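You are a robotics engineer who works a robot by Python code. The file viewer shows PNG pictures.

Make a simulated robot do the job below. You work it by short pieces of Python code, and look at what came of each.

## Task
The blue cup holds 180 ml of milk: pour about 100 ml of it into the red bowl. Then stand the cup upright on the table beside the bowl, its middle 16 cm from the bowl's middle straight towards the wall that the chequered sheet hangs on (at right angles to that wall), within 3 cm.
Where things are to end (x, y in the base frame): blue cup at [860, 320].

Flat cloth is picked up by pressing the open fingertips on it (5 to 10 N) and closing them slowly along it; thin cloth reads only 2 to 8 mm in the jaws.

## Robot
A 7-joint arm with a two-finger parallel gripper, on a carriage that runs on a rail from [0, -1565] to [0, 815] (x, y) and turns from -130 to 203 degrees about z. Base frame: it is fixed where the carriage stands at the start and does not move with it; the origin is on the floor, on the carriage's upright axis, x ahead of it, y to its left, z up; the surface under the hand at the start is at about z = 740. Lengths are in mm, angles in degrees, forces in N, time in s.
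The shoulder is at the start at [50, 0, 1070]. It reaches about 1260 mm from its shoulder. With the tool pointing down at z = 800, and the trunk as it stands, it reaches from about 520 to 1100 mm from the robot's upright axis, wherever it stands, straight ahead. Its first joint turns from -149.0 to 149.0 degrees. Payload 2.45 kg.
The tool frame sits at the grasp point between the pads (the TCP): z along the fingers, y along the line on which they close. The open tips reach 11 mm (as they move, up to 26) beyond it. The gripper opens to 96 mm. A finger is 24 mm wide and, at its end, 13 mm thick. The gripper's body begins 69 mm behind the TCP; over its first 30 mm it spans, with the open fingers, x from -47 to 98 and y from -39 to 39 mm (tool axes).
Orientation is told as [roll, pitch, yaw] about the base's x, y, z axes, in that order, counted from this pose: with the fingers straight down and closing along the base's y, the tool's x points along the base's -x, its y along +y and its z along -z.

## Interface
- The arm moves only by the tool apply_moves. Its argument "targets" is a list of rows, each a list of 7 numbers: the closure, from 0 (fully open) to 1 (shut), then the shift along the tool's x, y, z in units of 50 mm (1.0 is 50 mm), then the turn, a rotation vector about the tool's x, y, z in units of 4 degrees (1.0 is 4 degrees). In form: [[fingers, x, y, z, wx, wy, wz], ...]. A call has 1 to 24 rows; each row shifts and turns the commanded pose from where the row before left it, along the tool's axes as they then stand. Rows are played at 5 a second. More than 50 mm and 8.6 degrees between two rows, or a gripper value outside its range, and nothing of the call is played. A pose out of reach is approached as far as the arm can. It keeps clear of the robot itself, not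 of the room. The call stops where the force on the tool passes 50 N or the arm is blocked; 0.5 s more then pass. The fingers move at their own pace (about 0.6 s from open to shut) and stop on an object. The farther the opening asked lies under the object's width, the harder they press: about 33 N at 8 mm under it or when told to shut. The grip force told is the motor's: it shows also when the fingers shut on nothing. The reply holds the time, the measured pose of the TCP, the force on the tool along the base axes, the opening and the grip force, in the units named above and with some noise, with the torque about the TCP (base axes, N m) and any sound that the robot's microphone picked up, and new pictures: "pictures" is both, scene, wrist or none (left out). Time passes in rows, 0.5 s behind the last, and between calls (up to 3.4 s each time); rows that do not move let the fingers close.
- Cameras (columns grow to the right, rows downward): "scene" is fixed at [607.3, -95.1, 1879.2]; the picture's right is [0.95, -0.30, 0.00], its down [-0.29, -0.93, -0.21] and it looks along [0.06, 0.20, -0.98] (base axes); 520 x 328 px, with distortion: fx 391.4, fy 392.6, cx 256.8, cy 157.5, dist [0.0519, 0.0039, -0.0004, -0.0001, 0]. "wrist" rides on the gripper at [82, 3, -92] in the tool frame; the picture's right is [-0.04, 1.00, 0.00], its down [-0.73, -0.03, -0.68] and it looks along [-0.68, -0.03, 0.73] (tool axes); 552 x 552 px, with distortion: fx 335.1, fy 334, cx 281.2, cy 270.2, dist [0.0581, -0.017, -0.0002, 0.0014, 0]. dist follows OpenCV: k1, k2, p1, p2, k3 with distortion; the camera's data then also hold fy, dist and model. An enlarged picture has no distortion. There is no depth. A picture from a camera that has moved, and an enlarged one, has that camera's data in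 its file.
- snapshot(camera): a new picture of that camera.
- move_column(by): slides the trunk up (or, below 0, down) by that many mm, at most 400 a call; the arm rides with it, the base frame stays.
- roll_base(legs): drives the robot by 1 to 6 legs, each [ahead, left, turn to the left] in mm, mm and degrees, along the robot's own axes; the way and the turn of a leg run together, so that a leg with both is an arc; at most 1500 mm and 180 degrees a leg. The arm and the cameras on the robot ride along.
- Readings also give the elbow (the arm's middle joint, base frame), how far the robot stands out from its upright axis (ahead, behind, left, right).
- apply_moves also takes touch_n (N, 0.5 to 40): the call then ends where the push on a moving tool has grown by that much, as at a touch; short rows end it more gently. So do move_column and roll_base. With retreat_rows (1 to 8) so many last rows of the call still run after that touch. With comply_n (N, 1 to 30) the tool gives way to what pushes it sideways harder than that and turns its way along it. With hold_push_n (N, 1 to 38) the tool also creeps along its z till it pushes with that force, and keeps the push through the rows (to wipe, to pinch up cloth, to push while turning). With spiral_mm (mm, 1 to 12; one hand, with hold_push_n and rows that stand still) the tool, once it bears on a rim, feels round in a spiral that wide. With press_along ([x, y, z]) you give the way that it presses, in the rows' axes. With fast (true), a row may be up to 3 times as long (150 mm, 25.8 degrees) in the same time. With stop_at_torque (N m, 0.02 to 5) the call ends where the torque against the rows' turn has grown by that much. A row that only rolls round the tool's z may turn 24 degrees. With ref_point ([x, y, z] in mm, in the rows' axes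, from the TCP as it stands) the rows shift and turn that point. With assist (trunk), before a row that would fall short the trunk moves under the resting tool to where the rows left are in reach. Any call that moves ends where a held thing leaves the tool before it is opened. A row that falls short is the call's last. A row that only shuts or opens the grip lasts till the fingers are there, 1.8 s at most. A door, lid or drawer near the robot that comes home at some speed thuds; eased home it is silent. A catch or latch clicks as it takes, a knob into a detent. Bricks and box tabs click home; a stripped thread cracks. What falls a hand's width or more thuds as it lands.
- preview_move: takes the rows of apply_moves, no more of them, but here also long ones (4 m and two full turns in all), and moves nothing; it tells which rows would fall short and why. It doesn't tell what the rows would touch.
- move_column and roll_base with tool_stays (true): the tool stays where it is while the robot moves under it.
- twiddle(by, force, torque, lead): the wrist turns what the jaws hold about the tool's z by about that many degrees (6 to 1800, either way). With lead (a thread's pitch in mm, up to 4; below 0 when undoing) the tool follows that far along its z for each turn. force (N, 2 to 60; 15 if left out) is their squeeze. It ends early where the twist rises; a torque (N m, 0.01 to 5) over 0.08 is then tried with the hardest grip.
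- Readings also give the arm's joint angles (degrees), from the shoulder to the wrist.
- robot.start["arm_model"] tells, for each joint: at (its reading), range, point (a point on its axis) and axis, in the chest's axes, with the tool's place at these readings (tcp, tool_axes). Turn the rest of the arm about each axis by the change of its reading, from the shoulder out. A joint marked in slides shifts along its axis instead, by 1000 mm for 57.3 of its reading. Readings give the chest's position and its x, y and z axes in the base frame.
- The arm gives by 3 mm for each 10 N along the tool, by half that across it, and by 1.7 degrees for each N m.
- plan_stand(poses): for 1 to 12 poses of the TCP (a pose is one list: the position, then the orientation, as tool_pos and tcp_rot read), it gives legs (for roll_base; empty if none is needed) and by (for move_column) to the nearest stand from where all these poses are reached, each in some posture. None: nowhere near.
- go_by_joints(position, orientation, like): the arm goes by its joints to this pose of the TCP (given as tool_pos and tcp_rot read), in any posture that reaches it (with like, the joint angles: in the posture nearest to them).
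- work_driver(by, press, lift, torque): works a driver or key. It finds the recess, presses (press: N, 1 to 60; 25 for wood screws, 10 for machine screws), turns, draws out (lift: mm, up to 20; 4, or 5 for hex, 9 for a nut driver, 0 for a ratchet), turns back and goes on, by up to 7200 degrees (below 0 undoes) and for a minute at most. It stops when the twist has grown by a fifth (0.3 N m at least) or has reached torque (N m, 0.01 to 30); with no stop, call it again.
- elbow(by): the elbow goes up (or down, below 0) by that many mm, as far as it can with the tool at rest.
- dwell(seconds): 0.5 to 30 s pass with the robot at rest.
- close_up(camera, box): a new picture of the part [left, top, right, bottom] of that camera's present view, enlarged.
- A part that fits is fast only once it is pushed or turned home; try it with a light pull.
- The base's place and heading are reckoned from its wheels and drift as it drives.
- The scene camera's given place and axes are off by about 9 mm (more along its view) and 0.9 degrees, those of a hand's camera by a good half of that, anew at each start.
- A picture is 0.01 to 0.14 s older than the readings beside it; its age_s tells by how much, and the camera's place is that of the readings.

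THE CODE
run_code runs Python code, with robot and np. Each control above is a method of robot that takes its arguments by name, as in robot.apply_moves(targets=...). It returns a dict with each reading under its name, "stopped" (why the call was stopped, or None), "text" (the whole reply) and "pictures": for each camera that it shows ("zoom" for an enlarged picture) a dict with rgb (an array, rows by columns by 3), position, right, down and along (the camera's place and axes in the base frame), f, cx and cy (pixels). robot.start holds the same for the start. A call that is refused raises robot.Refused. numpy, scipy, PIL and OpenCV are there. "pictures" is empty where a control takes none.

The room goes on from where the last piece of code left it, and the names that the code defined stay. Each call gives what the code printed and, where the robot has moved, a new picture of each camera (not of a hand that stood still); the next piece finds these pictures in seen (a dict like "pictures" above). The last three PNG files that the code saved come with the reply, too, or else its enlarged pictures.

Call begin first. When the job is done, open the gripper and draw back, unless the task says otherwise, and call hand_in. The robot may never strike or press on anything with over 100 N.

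Request:
begin()

```text
The code runs in /workdir/runs/start0.
t: 0.0
tool_pos: [725.0, 54.4, 1111.2]
tcp_rot: [0.0, 0.0, 0.1]
force: [-0.9, 0.6, 0.5]
ft_torque: [-0.03, 0.0, 0.02]
finger_gap: 96.1
finger_force: 0.0
joint angles: [-4.6, 110.8, 7.6, 7.6, 0.0, -110.8, 4.6]
elbow: [630.8, 47.7, 1291.0]
trunk travel left (down, up): [-575.0, 135.0]
robot x, y, heading: [0.8, 2.4, -0.1]
stands out: [771.0, 267.0, 1025.0, 1775.0]
chest position: [0.2, -0.5, 1069.0]
chest axes: [[1.0, 0.0, 0.0], [0.0, 1.0, 0.0], [0.0, 0.0, 1.0]]
at 0 s; pictures: scene, wrist
```

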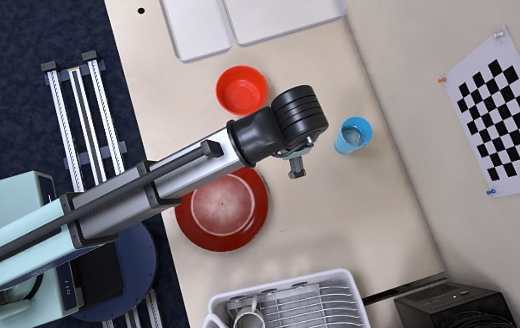

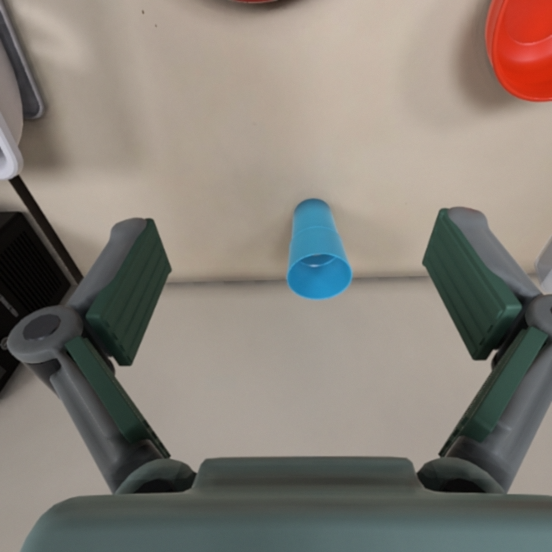

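```python
s=robot.start
for k,v in s.items():
    if k!='pictures': print(k,v)
for c,p in s['pictures'].items():
    print(c,{k:v for k,v in p.items() if k!='rgb'})
r=robot.close_up(camera='scene',box=[200,40,400,200])
print({k:v for k,v in r['pictures']['zoom'].items() if k!='rgb'}, r['pictures']['zoom']['rgb'].shape)
r=robot.close_up(camera='wrist',box=[250,180,390,320])
```

```text
stopped None
text t: 0.0
tool_pos: [725.0, 54.4, 1111.2]
tcp_rot: [0.0, 0.0, 0.1]
force: [-0.9, 0.6, 0.5]
ft_torque: [-0.03, 0.0, 0.02]
finger_gap: 96.1
finger_force: 0.0
joint angles: [-4.6, 110.8, 7.6, 7.6, 0.0, -110.8, 4.6]
elbow: [630.8, 47.7, 1291.0]
trunk travel left (down, up): [-575.0, 135.0]
robot x, y, heading: [0.8, 2.4, -0.1]
stands out: [771.0, 267.0, 1025.0, 1775.0]
chest position: [0.2, -0.5, 1069.0]
chest axes: [[1.0, 0.0, 0.0], [0.0, 1.0, 0.0], [0.0, 0.0, 1.0]]
t 0.0
tool_pos [725.0, 54.4, 1111.2]
tcp_rot [0.0, 0.0, 0.1]
force [-0.9, 0.6, 0.5]
ft_torque [-0.03, 0.0, 0.02]
finger_gap 96.1
finger_force 0.0
joint angles [-4.6, 110.8, 7.6, 7.6, 0.0, -110.8, 4.6]
elbow [630.8, 47.7, 1291.0]
trunk travel left (down, up) [-575.0, 135.0]
robot x, y, heading [0.8, 2.4, -0.1]
stands out [771.0, 267.0, 1025.0, 1775.0]
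chest position [0.2, -0.5, 1069.0]
chest axes [[1.0, 0.0, 0.0], [0.0, 1.0, 0.0], [0.0, 0.0, 1.0]]
arm_model {'at': [-4.6, 110.83, 7.55, 7.55, 0.0, -110.83, 4.6], 'range': [[-147.0, 147.0], [38.0, 138.0], [0.0, 17.0], [0.0, 17.0], [-164.0, 164.0], [-115.0, 115.0], [-172.0, 172.0]], 'point': [[50.0, 0.0, -130.0], [50.0, 0.0, 0.0], [489.5, 35.4, 167.8], [631.0, 46.8, 221.8], [631.0, 46.8, 221.8], [724.1, 54.3, 257.3], [724.2, 54.3, 192.3]], 'axis': [[0.0, 0.0, -1.0], [0.0802, -0.9968, 0.0], [0.9316, 0.075, 0.3556], [0.9316, 0.075, 0.3556], [0.9316, 0.075, 0.3556], [0.0802, -0.9968, 0.0], [0.0, 0.0, -1.0]], 'slides': [False, False, True, True, False, False, False], 'tcp': [724.2, 54.2, 40.7], 'tool_axes': [[-1.0, 0.0, 0.0], [0.0, 1.0, 0.0], [0.0, 0.0, -1.0]]}
scene {'position': array([ 607.3,  -95.1, 1879.2]), 'right': array([ 0.9541, -0.2994,  0.    ]), 'down': array([-0.2929, -0.9333, -0.2077]), 'along': array([ 0.0622,  0.1982, -0.9782]), 'f': 391.4, 'cx': 256.8, 'cy': 157.5, 'fy': 392.6, 'dist': array([ 0.0519,  0.0039, -0.0004, -0.0001,  0.    ]), 'model': 'radial', 'age_s': 0.026}
wrist {'position': array([ 641.4,   56.5, 1202.9]), 'right': array([0.0424, 0.9991, 0.0014]), 'down': array([ 0.7332, -0.032 ,  0.6792]), 'along': array([ 0.6787, -0.0279, -0.7339]), 'f': 335.1, 'cx': 281.2, 'cy': 270.2, 'fy': 334.0, 'dist': array([ 0.0581, -0.017 , -0.0002,  0.0014,  0.    ]), 'model': 'radial', 'age_s': 0.049}
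{'position': array([ 607.3,  -95.1, 1879.2]), 'right': array([ 0.9541, -0.2994,  0.    ]), 'down': array([-0.2929, -0.9333, -0.2077]), 'along': array([ 0.0622,  0.1982, -0.9782]), 'f': 806.9, 'cx': 171.8, 'cy': 240.1, 'age_s': 0.026} (327, 520, 3)
at 0 s; pictures: 002_zoom.png, 003_zoom.png
```

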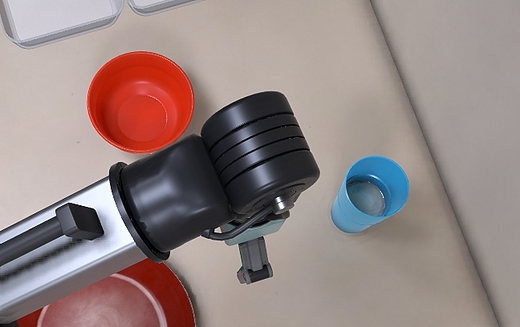

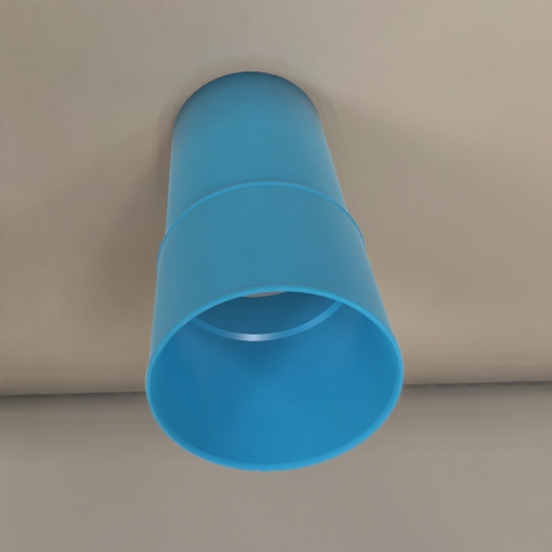

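```python
import cv2
from PIL import Image
from scipy.spatial.transform import Rotation as Rot
def ray(p,u,v):
    K=np.array([[p['f'],0,p['cx']],[0,p.get('fy',p['f']),p['cy']],[0,0,1.]])
    d=p.get('dist',None)
    if d is None: d=np.zeros(5)
    x=cv2.undistortPoints(np.array([[[u,v]]],float),K,np.array(d,float))[0,0]
    r=p['right']*x[0]+p['down']*x[1]+p['along']
    return r/np.linalg.norm(r)
def hit(p,u,v,z):
    r=ray(p,u,v); o=np.array(p['position']); return o+r*(z-o[2])/r[2]
def proj(p,X):
    X=np.atleast_2d(X)-p['position']
    c=np.stack([X@p['right'],X@p['down'],X@p['along']],1)
    K=np.array([[p['f'],0,p['cx']],[0,p.get('fy',p['f']),p['cy']],[0,0,1.]])
    d=p.get('dist',None)
    if d is None: d=np.zeros(5)
    return cv2.projectPoints(c,np.zeros(3),np.zeros(3),K,np.array(d,float))[0][:,0]
def tri(obs):
    A=np.zeros((3,3));b=np.zeros(3)
    for p,u,v in obs:
        r=ray(p,u,v);M=np.eye(3)-np.outer(r,r);A+=M;b+=M@p['position']
    X=np.linalg.solve(A,b)
    return X,[np.linalg.norm(np.cross(X-p['position'],ray(p,u,v))) for p,u,v in obs]
R0=np.diag([-1.,1,-1])
def rpy2R(r): return Rot.from_euler('xyz',r,degrees=True).as_matrix()@R0
def R2rpy(R): return Rot.from_matrix(R@R0.T).as_euler('xyz',degrees=True)
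S0=s['pictures']['scene'];W0=s['pictures']['wrist']
print('cup rim',tri([(S0,356.5,130.5),(W0,319.5,276)]))
print('cup base',hit(W0,312,212,740),hit(S0,343,145,740))
for z in (740,780,800): print('bowl',z,hit(S0,242,90,z),hit(S0,216,90,z),hit(S0,268,90,z))
print('plate',hit(S0,222,205,760))
print('wall',hit(S0,346,20,740),hit(S0,444,270,740),hit(W0,170,281,740),hit(W0,420,276,740))
print('table edge',hit(S0,105,0,740),hit(S0,190,320,740))
print('tray',hit(S0,180,62,750),hit(S0,240,46,750),hit(S0,344,15,750))
print('rack',hit(S0,212,298,850),hit(S0,350,268,850))
Image.fromarray(S0['rgb']).resize((1560,984),Image.LANCZOS).save('s.png')
```

```text
cup rim (array([938.19594758,  93.89038344, 895.47724669]), [np.float64(0.9483983627143331), np.float64(0.948398362714376)])
cup base [943.08488188  94.10777579 740.        ] [936.87872064  94.90099887 740.        ]
bowl 740 [699.7064052  351.69589717 740.        ] [623.26746593 375.56225405 740.        ] [776.17893672 327.70919095 740.        ]
bowl 780 [696.46179828 336.00783898 780.        ] [622.70681052 359.03619176 780.        ] [770.24919878 312.86336262 780.        ]
bowl 800 [694.83949482 328.16380989 800.        ] [622.42648282 350.77316061 800.        ] [767.2843298  305.44044845 800.        ]
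plate [542.66987964  29.82282218 760.        ]
wall [1084.14164339  476.17233831  740.        ] [1078.48856755 -321.67905703  740.        ] [1088.57587604 -176.66717009  740.        ] [1096.0028466   300.81859639  740.        ]
table edge [370.53618119 770.13330073 740.        ] [ 372.62555787 -238.38515399  740.        ]
tray [542.61471871 491.96006457 750.        ] [735.3163732  488.03371292 750.        ] [1079.7544183   489.27348611  750.        ]
rack [ 460.22709875 -192.43298358  850.        ] [ 811.86949538 -227.77539448  850.        ]
at 0 s; pictures: s.png
```

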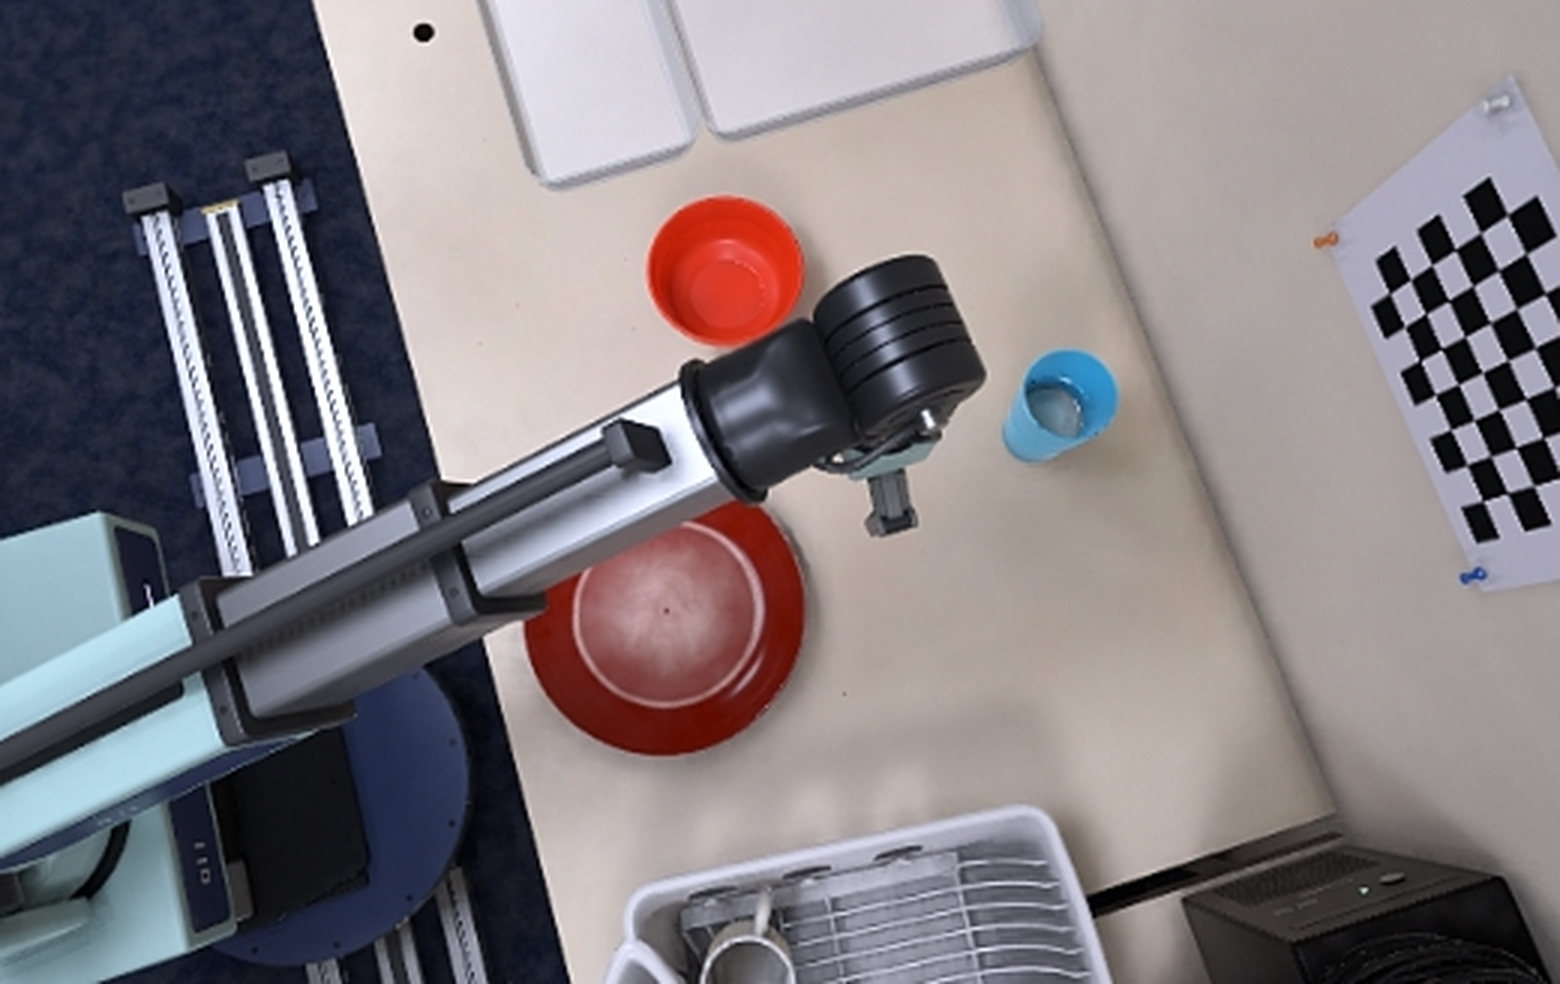

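```python
last=dict(s)
def upd(r):
    global last
    last=r; return r
def pose():
    return np.array(last['tool_pos'],float), rpy2R(last['tcp_rot'])
def ori(psi,phi):
    a,b=np.radians([psi,phi])
    z=np.array([np.cos(a)*np.cos(b),np.sin(a)*np.cos(b),-np.sin(b)])
    x=np.array([np.cos(a)*np.sin(b),np.sin(a)*np.sin(b),np.cos(b)])
    return np.stack([x,np.cross(z,x),z],1)
def rows_from(poses,g,start=None):
    p,R=start if start is not None else pose()
    rows=[]
    for q,Q in poses:
        d=R.T@(np.array(q)-p)/50; w=np.degrees(Rot.from_matrix(R.T@Q).as_rotvec())/4
        rows.append([float(g)]+[float(x) for x in d]+[float(x) for x in w]); p,R=np.array(q,float),Q
    return rows
def line(p0,R0_,p1,R1,step=30,ang=6,ease=False,n=None):
    p0=np.array(p0,float);p1=np.array(p1,float)
    w=Rot.from_matrix(R0_.T@R1).as_rotvec()
    if n is None:
        n=max(np.linalg.norm(p1-p0)/step,np.degrees(np.linalg.norm(w))/ang,1)
        n=int(np.ceil(n*(1.57 if ease else 1)))
    out=[]
    for i in range(1,n+1):
        t=i/n
        if ease: t=(1-np.cos(np.pi*t))/2
        out.append((p0+(p1-p0)*t,R0_@Rot.from_rotvec(w*t).as_matrix()))
    return out
def show(r):
    print({k:r.get(k) for k in ('t','tool_pos','tcp_rot','force','ft_torque','finger_gap','finger_force','joint angles','stopped')})
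def play(poses,g,start=None,**kw):
    rows=rows_from(poses,g,start)
    for i in range(0,len(rows),24):
        r=upd(robot.apply_moves(targets=rows[i:i+24],**kw))
        if r['stopped']: print('STOP',r['text']); break
    return r
def go(p,R,g,step=30,ang=6,ease=False,**kw):
    p0,Ra=pose()
    r=play(line(p0,Ra,p,R,step,ang,ease),g,**kw); show(r); return r
for T in (5,5,10,10):
    r=upd(robot.dwell(seconds=T)); print(r['force'],r['ft_torque'])
print(r['text'])
p0,Ra=pose()
ps=line(p0,Ra,[800,40,1100],ori(60,90),n=1)+[(np.array([870,0,1050.]),ori(60,47))]+[(np.array([870,-20,830.]),ori(60,10))]+[(np.array([938,94,830.]),ori(60,10))]
print(robot.preview_move(targets=rows_from(ps,0))['text'])
```

```text
[0.6, 0.5, 0.9] [0.01, -0.02, 0.01]
[0.2, 0.1, 0.0] [0.0, -0.02, 0.02]
[-0.5, 0.2, -0.7] [-0.02, -0.03, 0.02]
[-0.8, 0.7, 0.9] [-0.01, 0.04, -0.04]
t: 30.0
tool_pos: [725.0, 54.4, 1111.2]
tcp_rot: [0.0, 0.0, 0.1]
force: [-0.8, 0.7, 0.9]
mean force: [0.0, 0.01, 0.02]
ft_torque: [-0.01, 0.04, -0.04]
finger_gap: 96.1
finger_force: 0.0
joint angles: [-4.6, 110.8, 7.6, 7.6, 0.0, -110.8, 4.6]
elbow: [630.8, 47.7, 1291.0]
trunk travel left (down, up): [-575.0, 135.0]
robot x, y, heading: [0.8, 2.4, -0.1]
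stands out: [771.0, 267.0, 1025.0, 1775.0]
chest position: [0.2, -0.5, 1069.0]
chest axes: [[1.0, 0.0, 0.0], [0.0, 1.0, 0.0], [0.0, 0.0, 1.0]]
every row is in reach
at 30 s; pictures: scene, wrist
```

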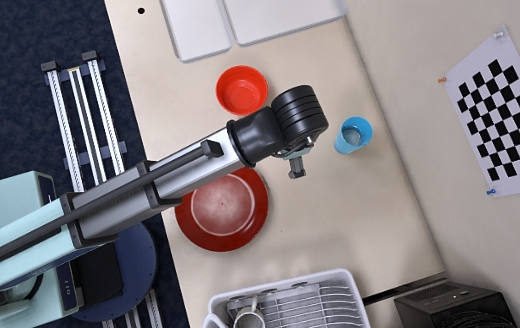

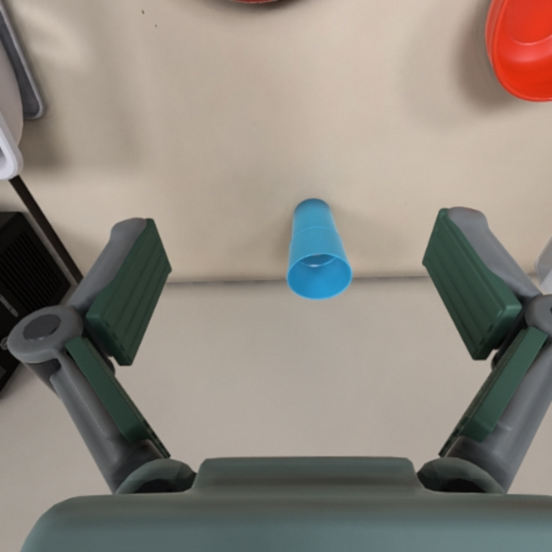

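```python
go([800,50,1100],ori(120,88),0)
go([850,60,1080],ori(60,75),0)
r=go([938,94,985],ori(60,47),0)
r=robot.snapshot(camera='wrist'); V1=r['pictures']['wrist']
r=robot.close_up(camera='wrist',box=[190,180,370,360]); Z1=r['pictures']['zoom']
```

```text
{'t': 32.8, 'tool_pos': [798.6, 49.2, 1099.2], 'tcp_rot': [0.1, 2.0, -60.0], 'force': [-0.5, -0.4, 0.0], 'ft_torque': [0.01, 0.01, 0.01], 'finger_gap': 96.1, 'finger_force': 0.0, 'joint angles': [-3.3, 108.0, 9.5, 9.5, 1.9, -108.9, 63.9], 'stopped': None}
{'t': 35.5, 'tool_pos': [850.7, 61.2, 1081.7], 'tcp_rot': [0.0, 14.7, -120.1], 'force': [0.0, 0.6, -0.3], 'ft_torque': [-0.03, -0.02, -0.02], 'finger_gap': 96.1, 'finger_force': 0.1, 'joint angles': [-0.9, 105.9, 9.8, 9.8, 12.8, -97.9, 123.6], 'stopped': None}
{'t': 37.0, 'tool_pos': [938.6, 92.6, 985.0], 'tcp_rot': [-0.2, 43.1, -120.0], 'force': [0.5, -0.7, -0.2], 'ft_torque': [0.0, 0.04, -0.03], 'finger_gap': 96.1, 'finger_force': 0.1, 'joint angles': [2.5, 95.0, 10.3, 10.3, 38.9, -75.7, 114.1], 'stopped': None}
at 37 s; pictures: scene, wrist, 014_zoom.png
```

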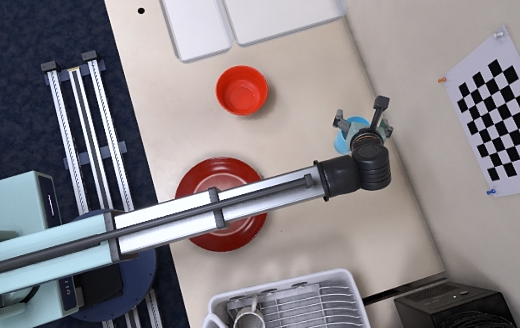

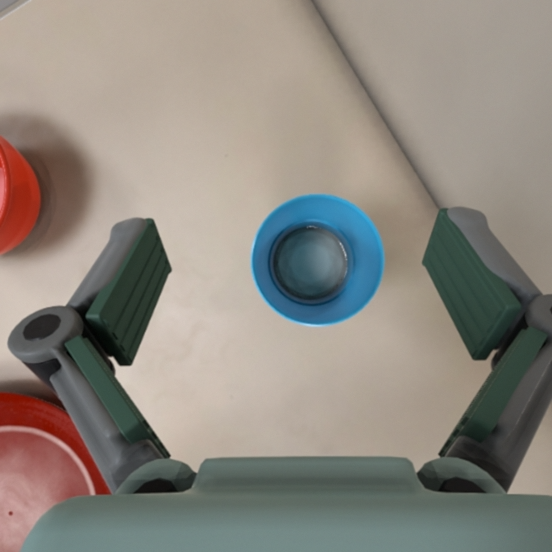

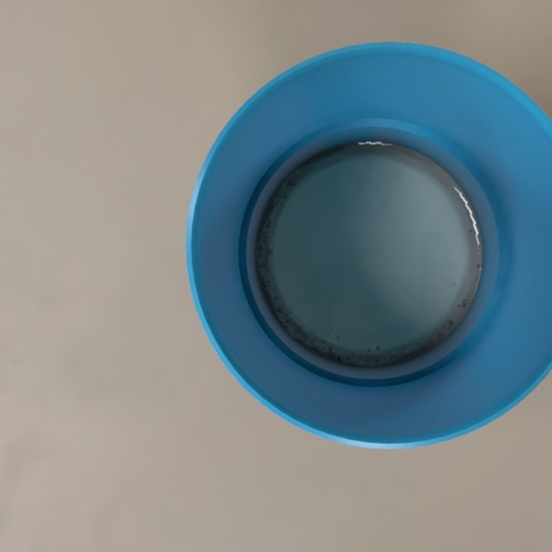

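```python
def zoom_on(X,half,cam='wrist'):
    p=robot.snapshot(camera=cam)['pictures'][cam]
    u,v=proj(p,X)[0]
    H,W=p['rgb'].shape[:2]
    box=[int(max(0,u-half)),int(max(0,v-half)),int(min(W,u+half)),int(min(H,v+half))]
    z=robot.close_up(camera=cam,box=box)['pictures']['zoom']
    return p,z
print({k:v for k,v in V1.items() if k!='rgb'})
print(hit(V1,318,260,895), hit(V1,310,263,820))
print(tri([(V1,318,260),(W0,319.5,276)]))
V1,Z1=zoom_on([945,88,880],85)
go([880,-5,930],ori(60,30),0); upd(robot.dwell(seconds=0.7))
V2,Z2=zoom_on([945,88,830],110)
go([865,-35,850],ori(60,5),0); upd(robot.dwell(seconds=0.7))
V3,Z3=zoom_on([945,88,825],130)
```

```text
{'position': array([ 939.5,   88.7, 1106.5]), 'right': array([ 0.8521, -0.5226, -0.0283]), 'down': array([-0.523 , -0.8523, -0.0068]), 'along': array([-0.0206,  0.0206, -0.9995]), 'f': 335.1, 'cx': 281.2, 'cy': 270.2, 'fy': 334.0, 'dist': array([ 0.0581, -0.017 , -0.0002,  0.0014,  0.    ]), 'model': 'radial', 'age_s': 0.043}
[958.23923203  86.43776647 895.        ] [957.75701837  87.00733854 820.        ]
(array([959.40599353,  90.86172737, 873.97936   ]), [np.float64(4.69925970364772), np.float64(4.699259703647703)])
{'t': 38.7, 'tool_pos': [878.8, -4.6, 929.9], 'tcp_rot': [0.5, 60.2, -119.7], 'force': [0.0, -0.1, -0.4], 'ft_torque': [-0.01, 0.02, 0.0], 'finger_gap': 96.1, 'finger_force': 0.1, 'joint angles': [12.7, 87.5, 8.4, 8.4, 59.7, -73.4, 96.4], 'stopped': None}
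STOP t: 41.9
tool_pos: [869.9, -25.1, 874.5]
tcp_rot: [2.0, 81.6, -118.3]
force: [0.5, -0.1, -0.9]
ft_torque: [-0.03, 0.03, 0.0]
finger_gap: 96.1
finger_force: 0.1
joint angles: [16.5, 77.6, 8.6, 8.6, 84.5, -74.9, 79.0]
elbow: [665.5, -184.0, 928.8]
joints allow a turn about the tool's z of: [90.0, -250.0]
the wrist leant on something, up to 25 N
trunk travel left (down, up): [-575.0, 135.0]
robot x, y, heading: [0.8, 2.4, -0.1]
stands out: [927.0, 267.0, 1025.0, 1775.0]
chest position: [0.2, -0.5, 1068.9]
chest axes: [[1.0, 0.0, 0.0], [0.0, 1.0, 0.0], [0.0, 0.0, 1.0]]
stops so far: 1
stopped in row 5: the arm was blocked (hand on something outside); the commanded pose is now the measured one
{'t': 41.9, 'tool_pos': [869.9, -25.1, 874.5], 'tcp_rot': [2.0, 81.6, -118.3], 'force': [0.5, -0.1, -0.9], 'ft_torque': [-0.03, 0.03, 0.0], 'finger_gap': 96.1, 'finger_force': 0.1, 'joint angles': [16.5, 77.6, 8.6, 8.6, 84.5, -74.9, 79.0], 'stopped': 'stopped in row 5: the arm was blocked (hand on something outside); the commanded pose is now the measured one'}
at 43 s; pictures: scene, wrist, 017_zoom.png, 021_zoom.png, 025_zoom.png
```

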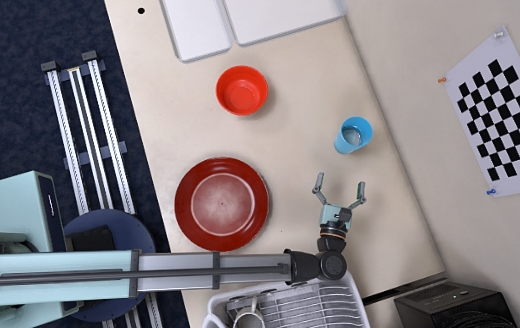

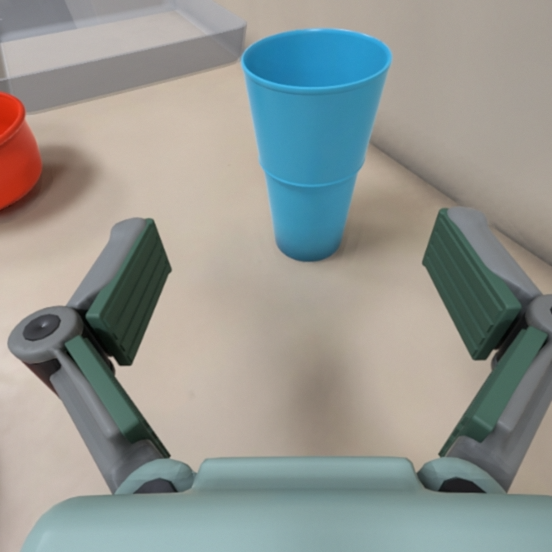

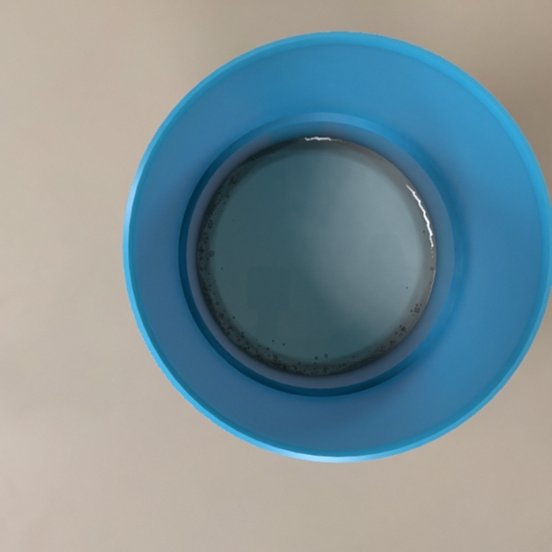

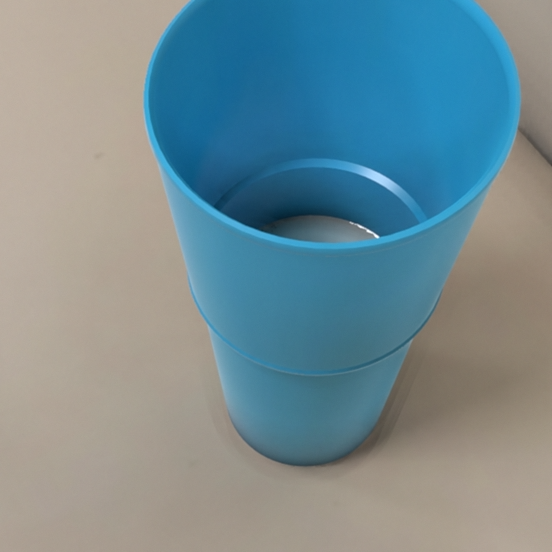

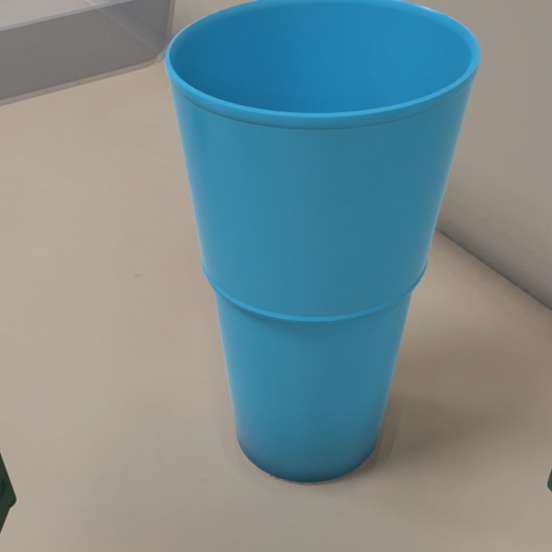

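```python
p,R=pose()
go(p+[0,0,70],R,0)
go([850,20,985],ori(40,30),0)
r=upd(robot.dwell(seconds=0.7)); print(r['text'])
S1=robot.snapshot(camera='scene')['pictures']['scene']
a=S0['rgb'][240:328,180:400];b=S1['rgb'][240:328,180:400]
d=np.clip(np.abs(a.astype(int)-b.astype(int))*3,0,255).astype(np.uint8)
Image.fromarray(np.vstack([a,b,d])).resize((880,88*12),Image.LANCZOS).save('d.png')
```

```text
{'t': 43.6, 'tool_pos': [867.8, -25.5, 944.9], 'tcp_rot': [2.0, 81.5, -118.3], 'force': [0.7, -1.2, 0.2], 'ft_torque': [-0.01, -0.04, 0.03], 'finger_gap': 96.1, 'finger_force': 0.1, 'joint angles': [16.5, 82.8, 8.2, 8.2, 83.0, -75.5, 84.4], 'stopped': None}
{'t': 45.2, 'tool_pos': [849.5, 19.7, 984.8], 'tcp_rot': [-0.5, 60.3, -140.2], 'force': [0.6, -0.1, -0.4], 'ft_torque': [0.0, 0.03, -0.03], 'finger_gap': 96.1, 'finger_force': 0.0, 'joint angles': [8.8, 91.9, 5.9, 5.9, 51.9, -56.5, 115.3], 'stopped': None}
t: 45.9
tool_pos: [849.6, 19.5, 984.9]
tcp_rot: [-0.3, 60.3, -140.1]
force: [-0.1, 0.9, -0.3]
mean force: [-0.11, -0.11, -0.3]
ft_torque: [-0.02, -0.02, 0.0]
finger_gap: 96.1
finger_force: 0.0
joint angles: [8.8, 91.9, 5.9, 5.9, 52.0, -56.6, 115.2]
elbow: [605.9, -84.1, 1089.5]
trunk travel left (down, up): [-575.0, 135.0]
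robot x, y, heading: [0.8, 2.4, -0.1]
stands out: [901.0, 267.0, 1025.0, 1775.0]
chest position: [0.2, -0.5, 1069.0]
chest axes: [[1.0, 0.0, 0.0], [0.0, 1.0, 0.0], [0.0, 0.0, 1.0]]
stops so far: 1
at 46 s; pictures: scene, wrist, d.png
```

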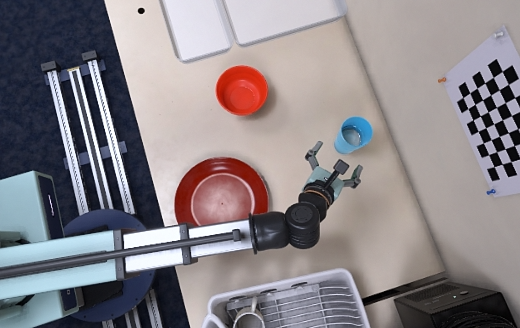

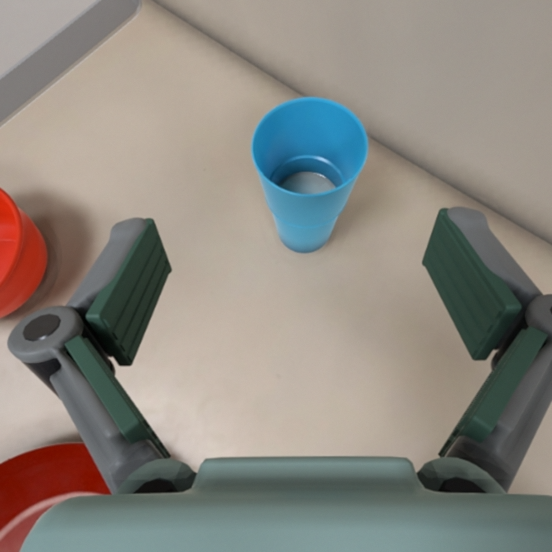

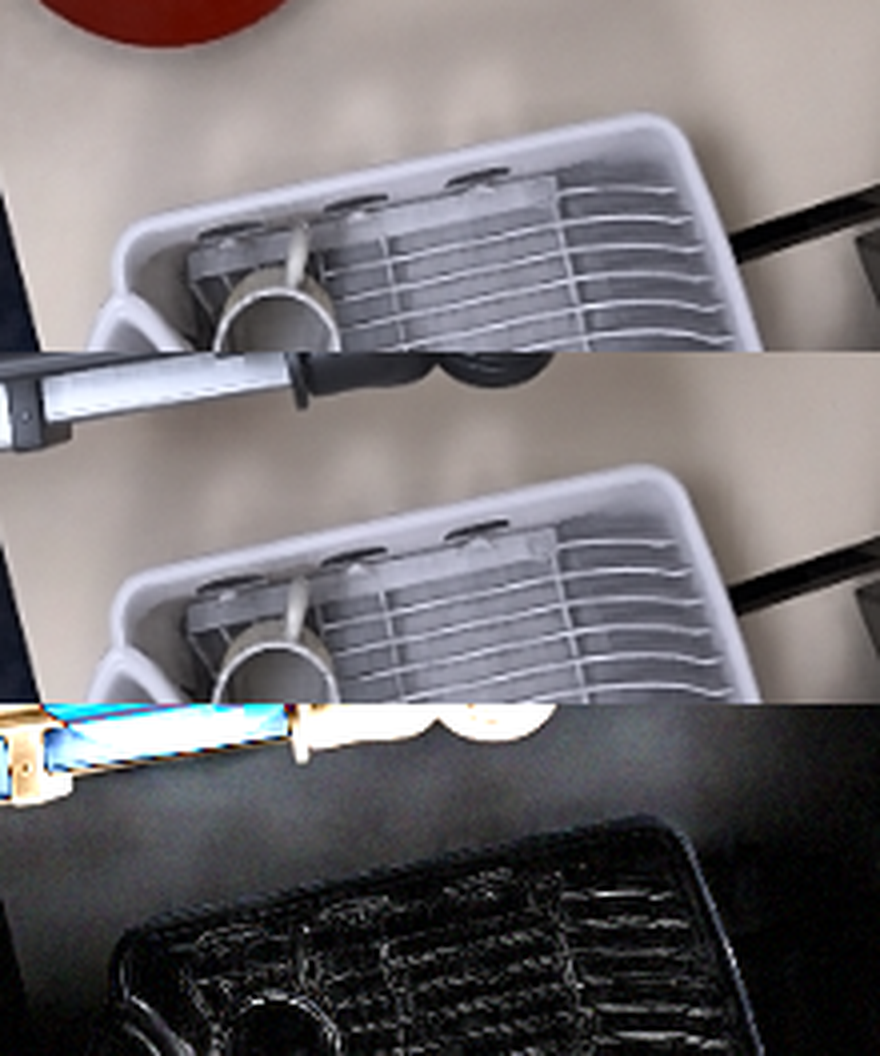

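```python
def tag(p):
    p=dict(p); p['tp'],p['tR']=pose(); return p
V4,Z4=zoom_on([955,90,840],100)
views=[]
def look(p,R,X,half):
    go(p,R,0); upd(robot.dwell(seconds=0.8))
    v,z=zoom_on(X,half); views.append((tag(v),tag(z))); return v,z
V5,Z5=look([800,120,930],ori(0,25),[955,90,830],110)
V6,Z6=look([760,250,960],ori(60,47),[697,322,790],130)
V7,Z7=look([697,322,960],ori(60,47),[697,322,790],110)
V8,Z8=look([640,190,920],ori(60,20),[697,322,780],120)
```

```text
{'t': 47.5, 'tool_pos': [812.2, 96.1, 941.5], 'tcp_rot': [1.0, 64.3, -169.5], 'force': [0.0, 0.8, 0.8], 'ft_torque': [0.02, 0.01, -0.02], 'finger_gap': 96.1, 'finger_force': 0.1, 'joint angles': [-6.5, 86.6, 3.3, 3.3, 6.8, -22.5, 171.9], 'stopped': None}
{'t': 50.9, 'tool_pos': [760.1, 250.6, 958.8], 'tcp_rot': [-0.2, 43.0, -120.4], 'force': [-0.6, -0.2, -0.6], 'ft_torque': [0.01, -0.03, 0.03], 'finger_gap': 96.1, 'finger_force': 0.2, 'joint angles': [-11.0, 94.3, 5.4, 5.4, 34.0, -66.8, 125.4], 'stopped': None}
{'t': 53.0, 'tool_pos': [696.0, 322.7, 961.4], 'tcp_rot': [0.1, 43.1, -120.2], 'force': [1.2, -0.6, -0.1], 'ft_torque': [0.03, 0.02, -0.02], 'finger_gap': 96.1, 'finger_force': 0.1, 'joint angles': [-18.8, 94.7, 4.2, 4.2, 30.1, -63.0, 132.9], 'stopped': None}
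{'t': 55.2, 'tool_pos': [641.9, 189.5, 921.4], 'tcp_rot': [1.1, 69.9, -119.1], 'force': [0.3, 0.8, 0.0], 'ft_torque': [-0.02, 0.03, 0.0], 'finger_gap': 96.1, 'finger_force': 0.0, 'joint angles': [-1.5, 81.3, 1.0, 1.0, 71.6, -57.4, 92.2], 'stopped': None}
at 56 s; pictures: scene, wrist, 041_zoom.png, 045_zoom.png, 049_zoom.png
```

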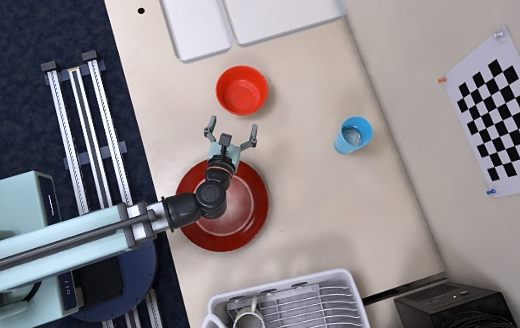

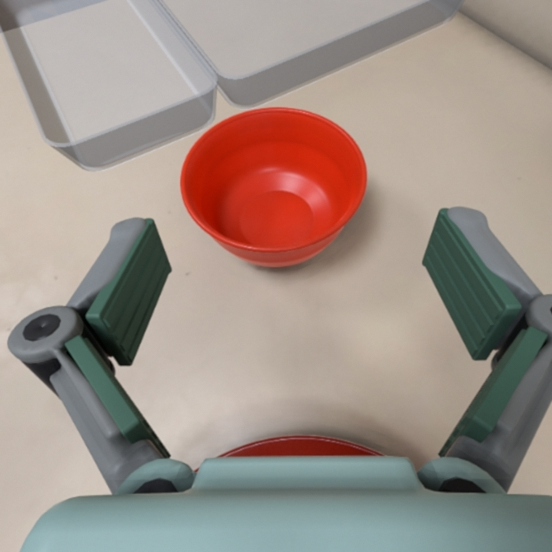

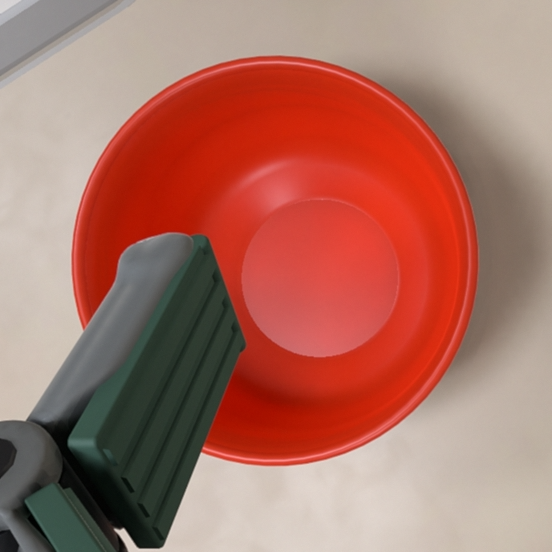

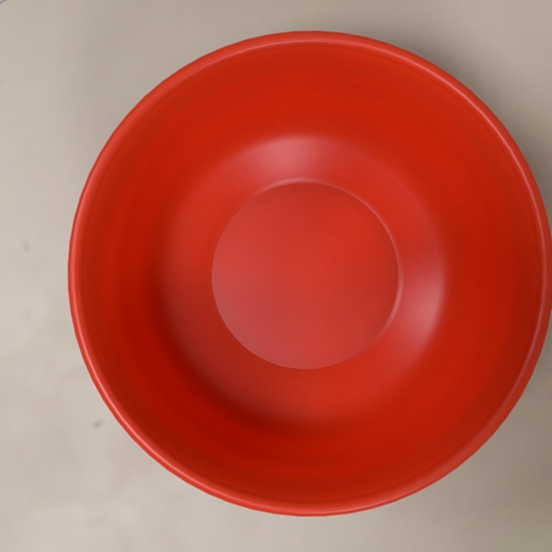

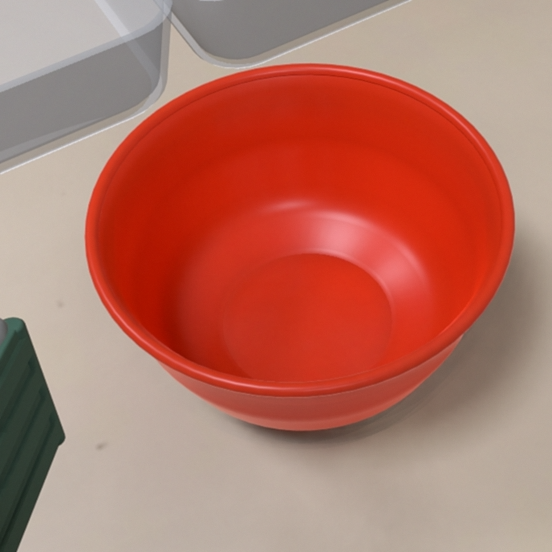

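```python
from scipy.optimize import least_squares
from scipy import ndimage as ni
def rays_c(p,uv):
    K=np.array([[p['f'],0,p['cx']],[0,p.get('fy',p['f']),p['cy']],[0,0,1.]])
    d=p.get('dist',None)
    if d is None: d=np.zeros(5)
    x=cv2.undistortPoints(np.array(uv,float).reshape(-1,1,2),K,np.array(d,float))[:,0]
    r=np.c_[x,np.ones(len(x))]; return r/np.linalg.norm(r,axis=1)[:,None]
def camR(p):
    M=np.stack([p['right'],p['down'],p['along']],1);U,_,Vt=np.linalg.svd(M);return U@Vt
def corr(p,c):
    M=camR(p); q=dict(p); q['position']=p['position']+M@c[:3]
    M2=M@Rot.from_rotvec(np.radians(c[3:6])).as_matrix()
    q['right'],q['down'],q['along']=M2.T; return q
def contour(p,kind,X,n=120):
    im=p['rgb'].astype(float); R_,G_,B_=im[...,0],im[...,1],im[...,2]
    sc=(B_-R_)/(B_+R_+1) if kind=='blue' else (R_-G_)/(R_+G_+1)
    th=0.12 if kind=='blue' else 0.3
    k=3
    scu=cv2.resize(sc,None,fx=k,fy=k,interpolation=cv2.INTER_LINEAR)
    m=ni.binary_fill_holes(scu>th); lab,nn=ni.label(m)
    u,v=proj(p,X)[0]; l=lab[int(v*k),int(u*k)]
    cs,_=cv2.findContours((lab==l).astype(np.uint8),cv2.RETR_EXTERNAL,cv2.CHAIN_APPROX_NONE)
    c=(max(cs,key=len)[:,0].astype(float)+0.5)/k-0.5
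    H,W=sc.shape
    c=c[(c[:,0]>3)&(c[:,0]<W-4)&(c[:,1]>3)&(c[:,1]<H-4)]
    return c[np.linspace(0,len(c)-1,n).astype(int)]
cupv=[W0,Z1,Z2,Z3,V3,Z4,Z5]
cupc=[contour(p,'blue',[955,90,850]) for p in cupv]
cupr=[rays_c(p,c) for p,c in zip(cupv,cupc)]
bowv=[Z6,Z7,Z8]
bowc=[contour(p,'red',[700,322,790]) for p in bowv]
bowc[0]=bowc[0][~((bowc[0][:,0]<260)&(bowc[0][:,1]>220))]
bowc[2]=bowc[2][(bowc[2][:,1]<335)]
bowr=[rays_c(p,c) for p,c in zip(bowv,bowc)]
def sil(p,rc,c,cx,cy,zs,rs):
    q=corr(p,c); d=rc@np.stack([q['right'],q['down'],q['along']]); o=q['position']
    t=(zs[None,:]-o[2])/d[:,2:3]
    x=o[0]+t*d[:,0:1]-cx; y=o[1]+t*d[:,1:2]-cy
    return (np.hypot(x,y)-rs[None,:]).min(1)
def cupprof(P):
    z0,r0,z1,r1,r1b,z2,r2=P
    a=np.linspace(0,1,40)
    return np.r_[z0+(z1-z0)*a, z1+(z2-z1)*a], np.r_[r0+(r1-r0)*a, r1b+(r2-r1b)*a]
def res(x):
    c=x[:6]; zs,rs=cupprof(x[8:15])
    out=[c[:3]/4*2,c[3:]/0.4*2]
    for p,rc in zip(cupv,cupr): out.append(sil(p,rc,c,x[6],x[7],zs,rs))
    for p,rc in zip(bowv,bowr): out.append(sil(p,rc,c,x[15],x[16],np.array([x[17]]),np.array([x[18]])))
    return np.concatenate(out)
x0=np.r_[np.zeros(6),955,90,740,26,825,32,34,890,42,700,322,810,75]
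f=least_squares(res,x0,loss='soft_l1',f_scale=0.7)
np.set_printoptions(precision=2,suppress=True,linewidth=150)
print(f.x); rr=res(f.x)[6:]
print([ (round(np.mean(rr[i:i+120]),2),round(np.std(rr[i:i+120]),2)) for i in range(0,len(rr),120)])
FX=f.x
ims=[]
for p in [Z1,Z2,Z3,Z4,Z5,Z8]:
    q=corr(p,FX[:6]); im=p['rgb'].copy(); a=np.linspace(0,2*np.pi,60)
    for cx,cy,z,r in [(FX[6],FX[7],FX[8],FX[9]),(FX[6],FX[7],FX[10],FX[12]),(FX[6],FX[7],FX[13],FX[14]),tuple(FX[15:19])]:
        for u,v in proj(q,np.c_[cx+r*np.cos(a),cy+r*np.sin(a),z+0*a]):
            if abs(u)<2000 and abs(v)<2000: cv2.circle(im,(int(round(u)),int(round(v))),1,(255,255,0),-1)
    ims.append(cv2.resize(im,(552,552)))
Image.fromarray(np.vstack([np.hstack(ims[:3]),np.hstack(ims[3:])])).save('fit.png')
```

```text
[ -3.62   2.93  11.11   0.12  -0.15  -0.41 952.07  87.39 739.68  29.28 821.32  34.74  36.71 886.07  41.47 700.96 318.2  810.53  75.58]
[(np.float64(-0.03), np.float64(0.46)), (np.float64(-0.1), np.float64(0.18)), (np.float64(0.4), np.float64(0.87)), (np.float64(0.11), np.float64(0.53)), (np.float64(0.01), np.float64(0.47)), (np.float64(0.06), np.float64(0.71)), (np.float64(-0.24), np.float64(0.45)), (np.float64(-0.04), np.float64(0.31)), (np.float64(-0.04), np.float64(0.36)), (np.float64(0.2), np.float64(0.12))]
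at 56 s; pictures: fit.png
```

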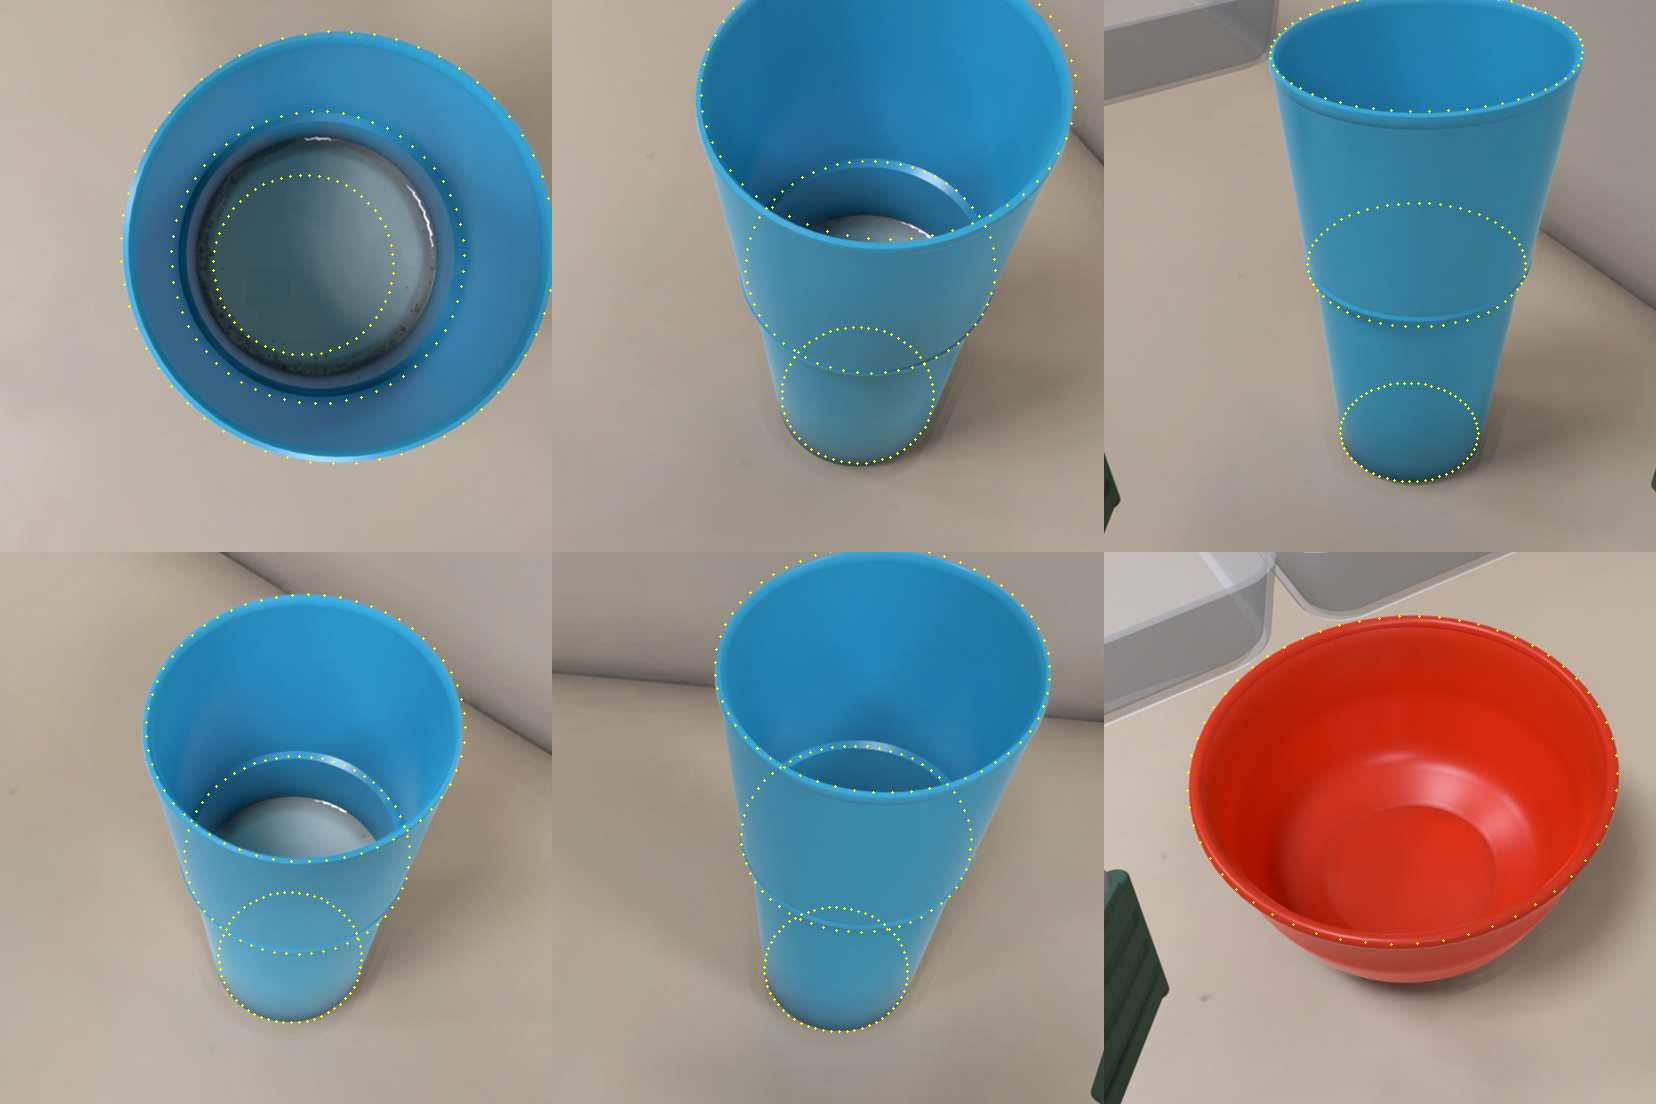

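```python
CUP=np.array([952.1,87.4]); BOWL=np.array([701,318.2]); C=FX[:6]
# finger geometry in tool frame
q=corr(V8,C); tp,tR=views[-1][0]['tp'],views[-1][0]['tR']
for name,(u,v),xx in [('knuckle',(42,326),14),('knuckle outer',(8,342),13),('tip in top',(152,219),12),('tip in bot',(171,270),-12),('tip out',(112,228),10),('Rtip in top',(441,209),12),('Rtip in bot',(423,262),-12)]:
    o=tR.T@(q['position']-tp); d=tR.T@ray(q,u,v); print(name,o+d*(xx-o[0])/d[0])
Rg=ori(30,10); G=np.r_[CUP,841.]
pre=G-110*Rg[:,2]
print(pre, pre-215*Rg[:,2])
print(robot.preview_move(targets=rows_from([(pre+[0,0,70],Rg),(pre,Rg),(G,Rg)],0))['text'])
go([760,150,940],ori(50,18),0)
go(pre+[0,0,70],Rg,0)
go(pre,Rg,0,step=15)
for i in range(2):
    r=upd(robot.dwell(seconds=30)); print(r['mean force'])
show(r)
```

```text
knuckle [ 14.   -54.15 -41.41]
knuckle outer [ 13.   -59.96 -44.63]
tip in top [ 12.   -43.88   2.28]
tip in bot [-12.   -44.7    4.48]
tip out [ 10.   -56.66   0.67]
Rtip in top [12.   46.49  3.23]
Rtip in bot [-12.    47.75   5.66]
[858.28  33.24 860.1 ] [674.92 -72.63 897.44]
every row is in reach
{'t': 57.5, 'tool_pos': [758.9, 150.5, 939.6], 'tcp_rot': [-0.5, 72.3, -130.3], 'force': [-1.0, 0.3, 0.6], 'ft_torque': [0.01, 0.01, -0.01], 'finger_gap': 96.1, 'finger_force': 0.0, 'joint angles': [0.8, 83.6, 3.5, 3.5, 72.3, -51.1, 96.4], 'stopped': None}
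{'t': 59.2, 'tool_pos': [858.5, 32.9, 927.9], 'tcp_rot': [-0.5, 80.1, -150.4], 'force': [-0.4, -0.1, -1.1], 'ft_torque': [0.0, -0.02, 0.03], 'finger_gap': 96.1, 'finger_force': 0.0, 'joint angles': [6.8, 80.6, 5.1, 5.1, 86.0, -36.2, 87.7], 'stopped': None}
{'t': 60.6, 'tool_pos': [858.0, 32.1, 861.3], 'tcp_rot': [-0.7, 80.2, -150.8], 'force': [-0.2, 0.0, 0.2], 'ft_torque': [0.01, -0.02, -0.03], 'finger_gap': 96.1, 'finger_force': 0.0, 'joint angles': [6.7, 74.7, 5.4, 5.4, 94.3, -36.1, 77.5], 'stopped': None}
[0.05, -0.01, 0.03]
[0.02, 0.01, 0.01]
{'t': 120.6, 'tool_pos': [857.9, 32.1, 861.3], 'tcp_rot': [-0.5, 80.2, -150.5], 'force': [-0.1, -0.5, 1.3], 'ft_torque': [-0.01, 0.02, 0.02], 'finger_gap': 96.1, 'finger_force': 0.1, 'joint angles': [6.7, 74.7, 5.4, 5.4, 94.1, -36.0, 77.7], 'stopped': None}
at 121 s; pictures: scene, wrist
```

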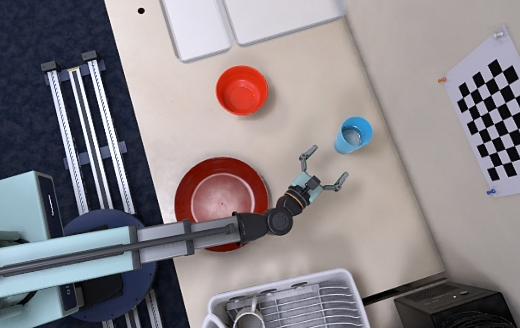

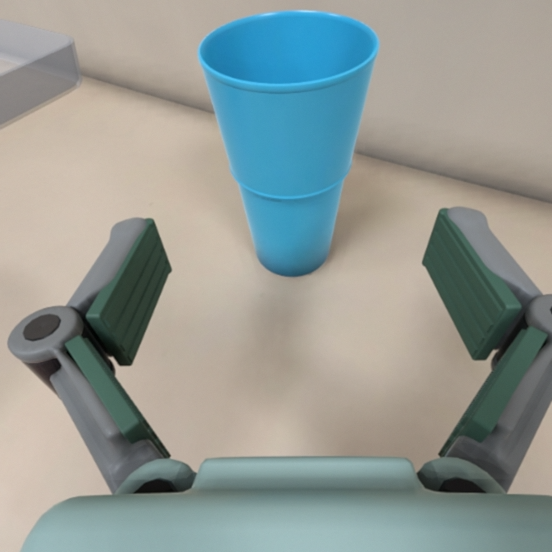

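```python
V9=robot.snapshot(camera='wrist')['pictures']['wrist']
rc=rays_c(V9,contour(V9,'blue',[952,87,850])); zs,rs=cupprof(FX[8:15])
f2=least_squares(lambda x:sil(V9,rc,C,x[0],x[1],zs+x[2],rs),[952,87,0],loss='soft_l1'); print(f2.x,np.std(f2.fun))
p,R=pose()
r=go(G-40*Rg[:,2],Rg,0,step=15,touch_n=4)
r=go(G+2*Rg[:,2],Rg,0,step=8,touch_n=4)
```

```text
[954.28  87.19  -0.88] 0.30395731647970403
{'t': 123.9, 'tool_pos': [917.5, 68.4, 847.7], 'tcp_rot': [1.4, 79.7, -148.8], 'force': [-0.3, 0.8, -0.1], 'ft_torque': [0.04, -0.02, 0.01], 'finger_gap': 96.1, 'finger_force': 0.0, 'joint angles': [3.1, 75.0, 7.1, 7.1, 94.5, -32.4, 77.9], 'stopped': None}
{'t': 126.0, 'tool_pos': [954.2, 89.2, 840.9], 'tcp_rot': [-2.5, 79.6, -152.6], 'force': [-0.8, -0.1, -0.1], 'ft_torque': [0.03, 0.02, 0.02], 'finger_gap': 96.1, 'finger_force': 0.1, 'joint angles': [1.4, 75.2, 8.1, 8.1, 94.8, -30.9, 78.7], 'stopped': None}
at 126 s; pictures: scene, wrist
```

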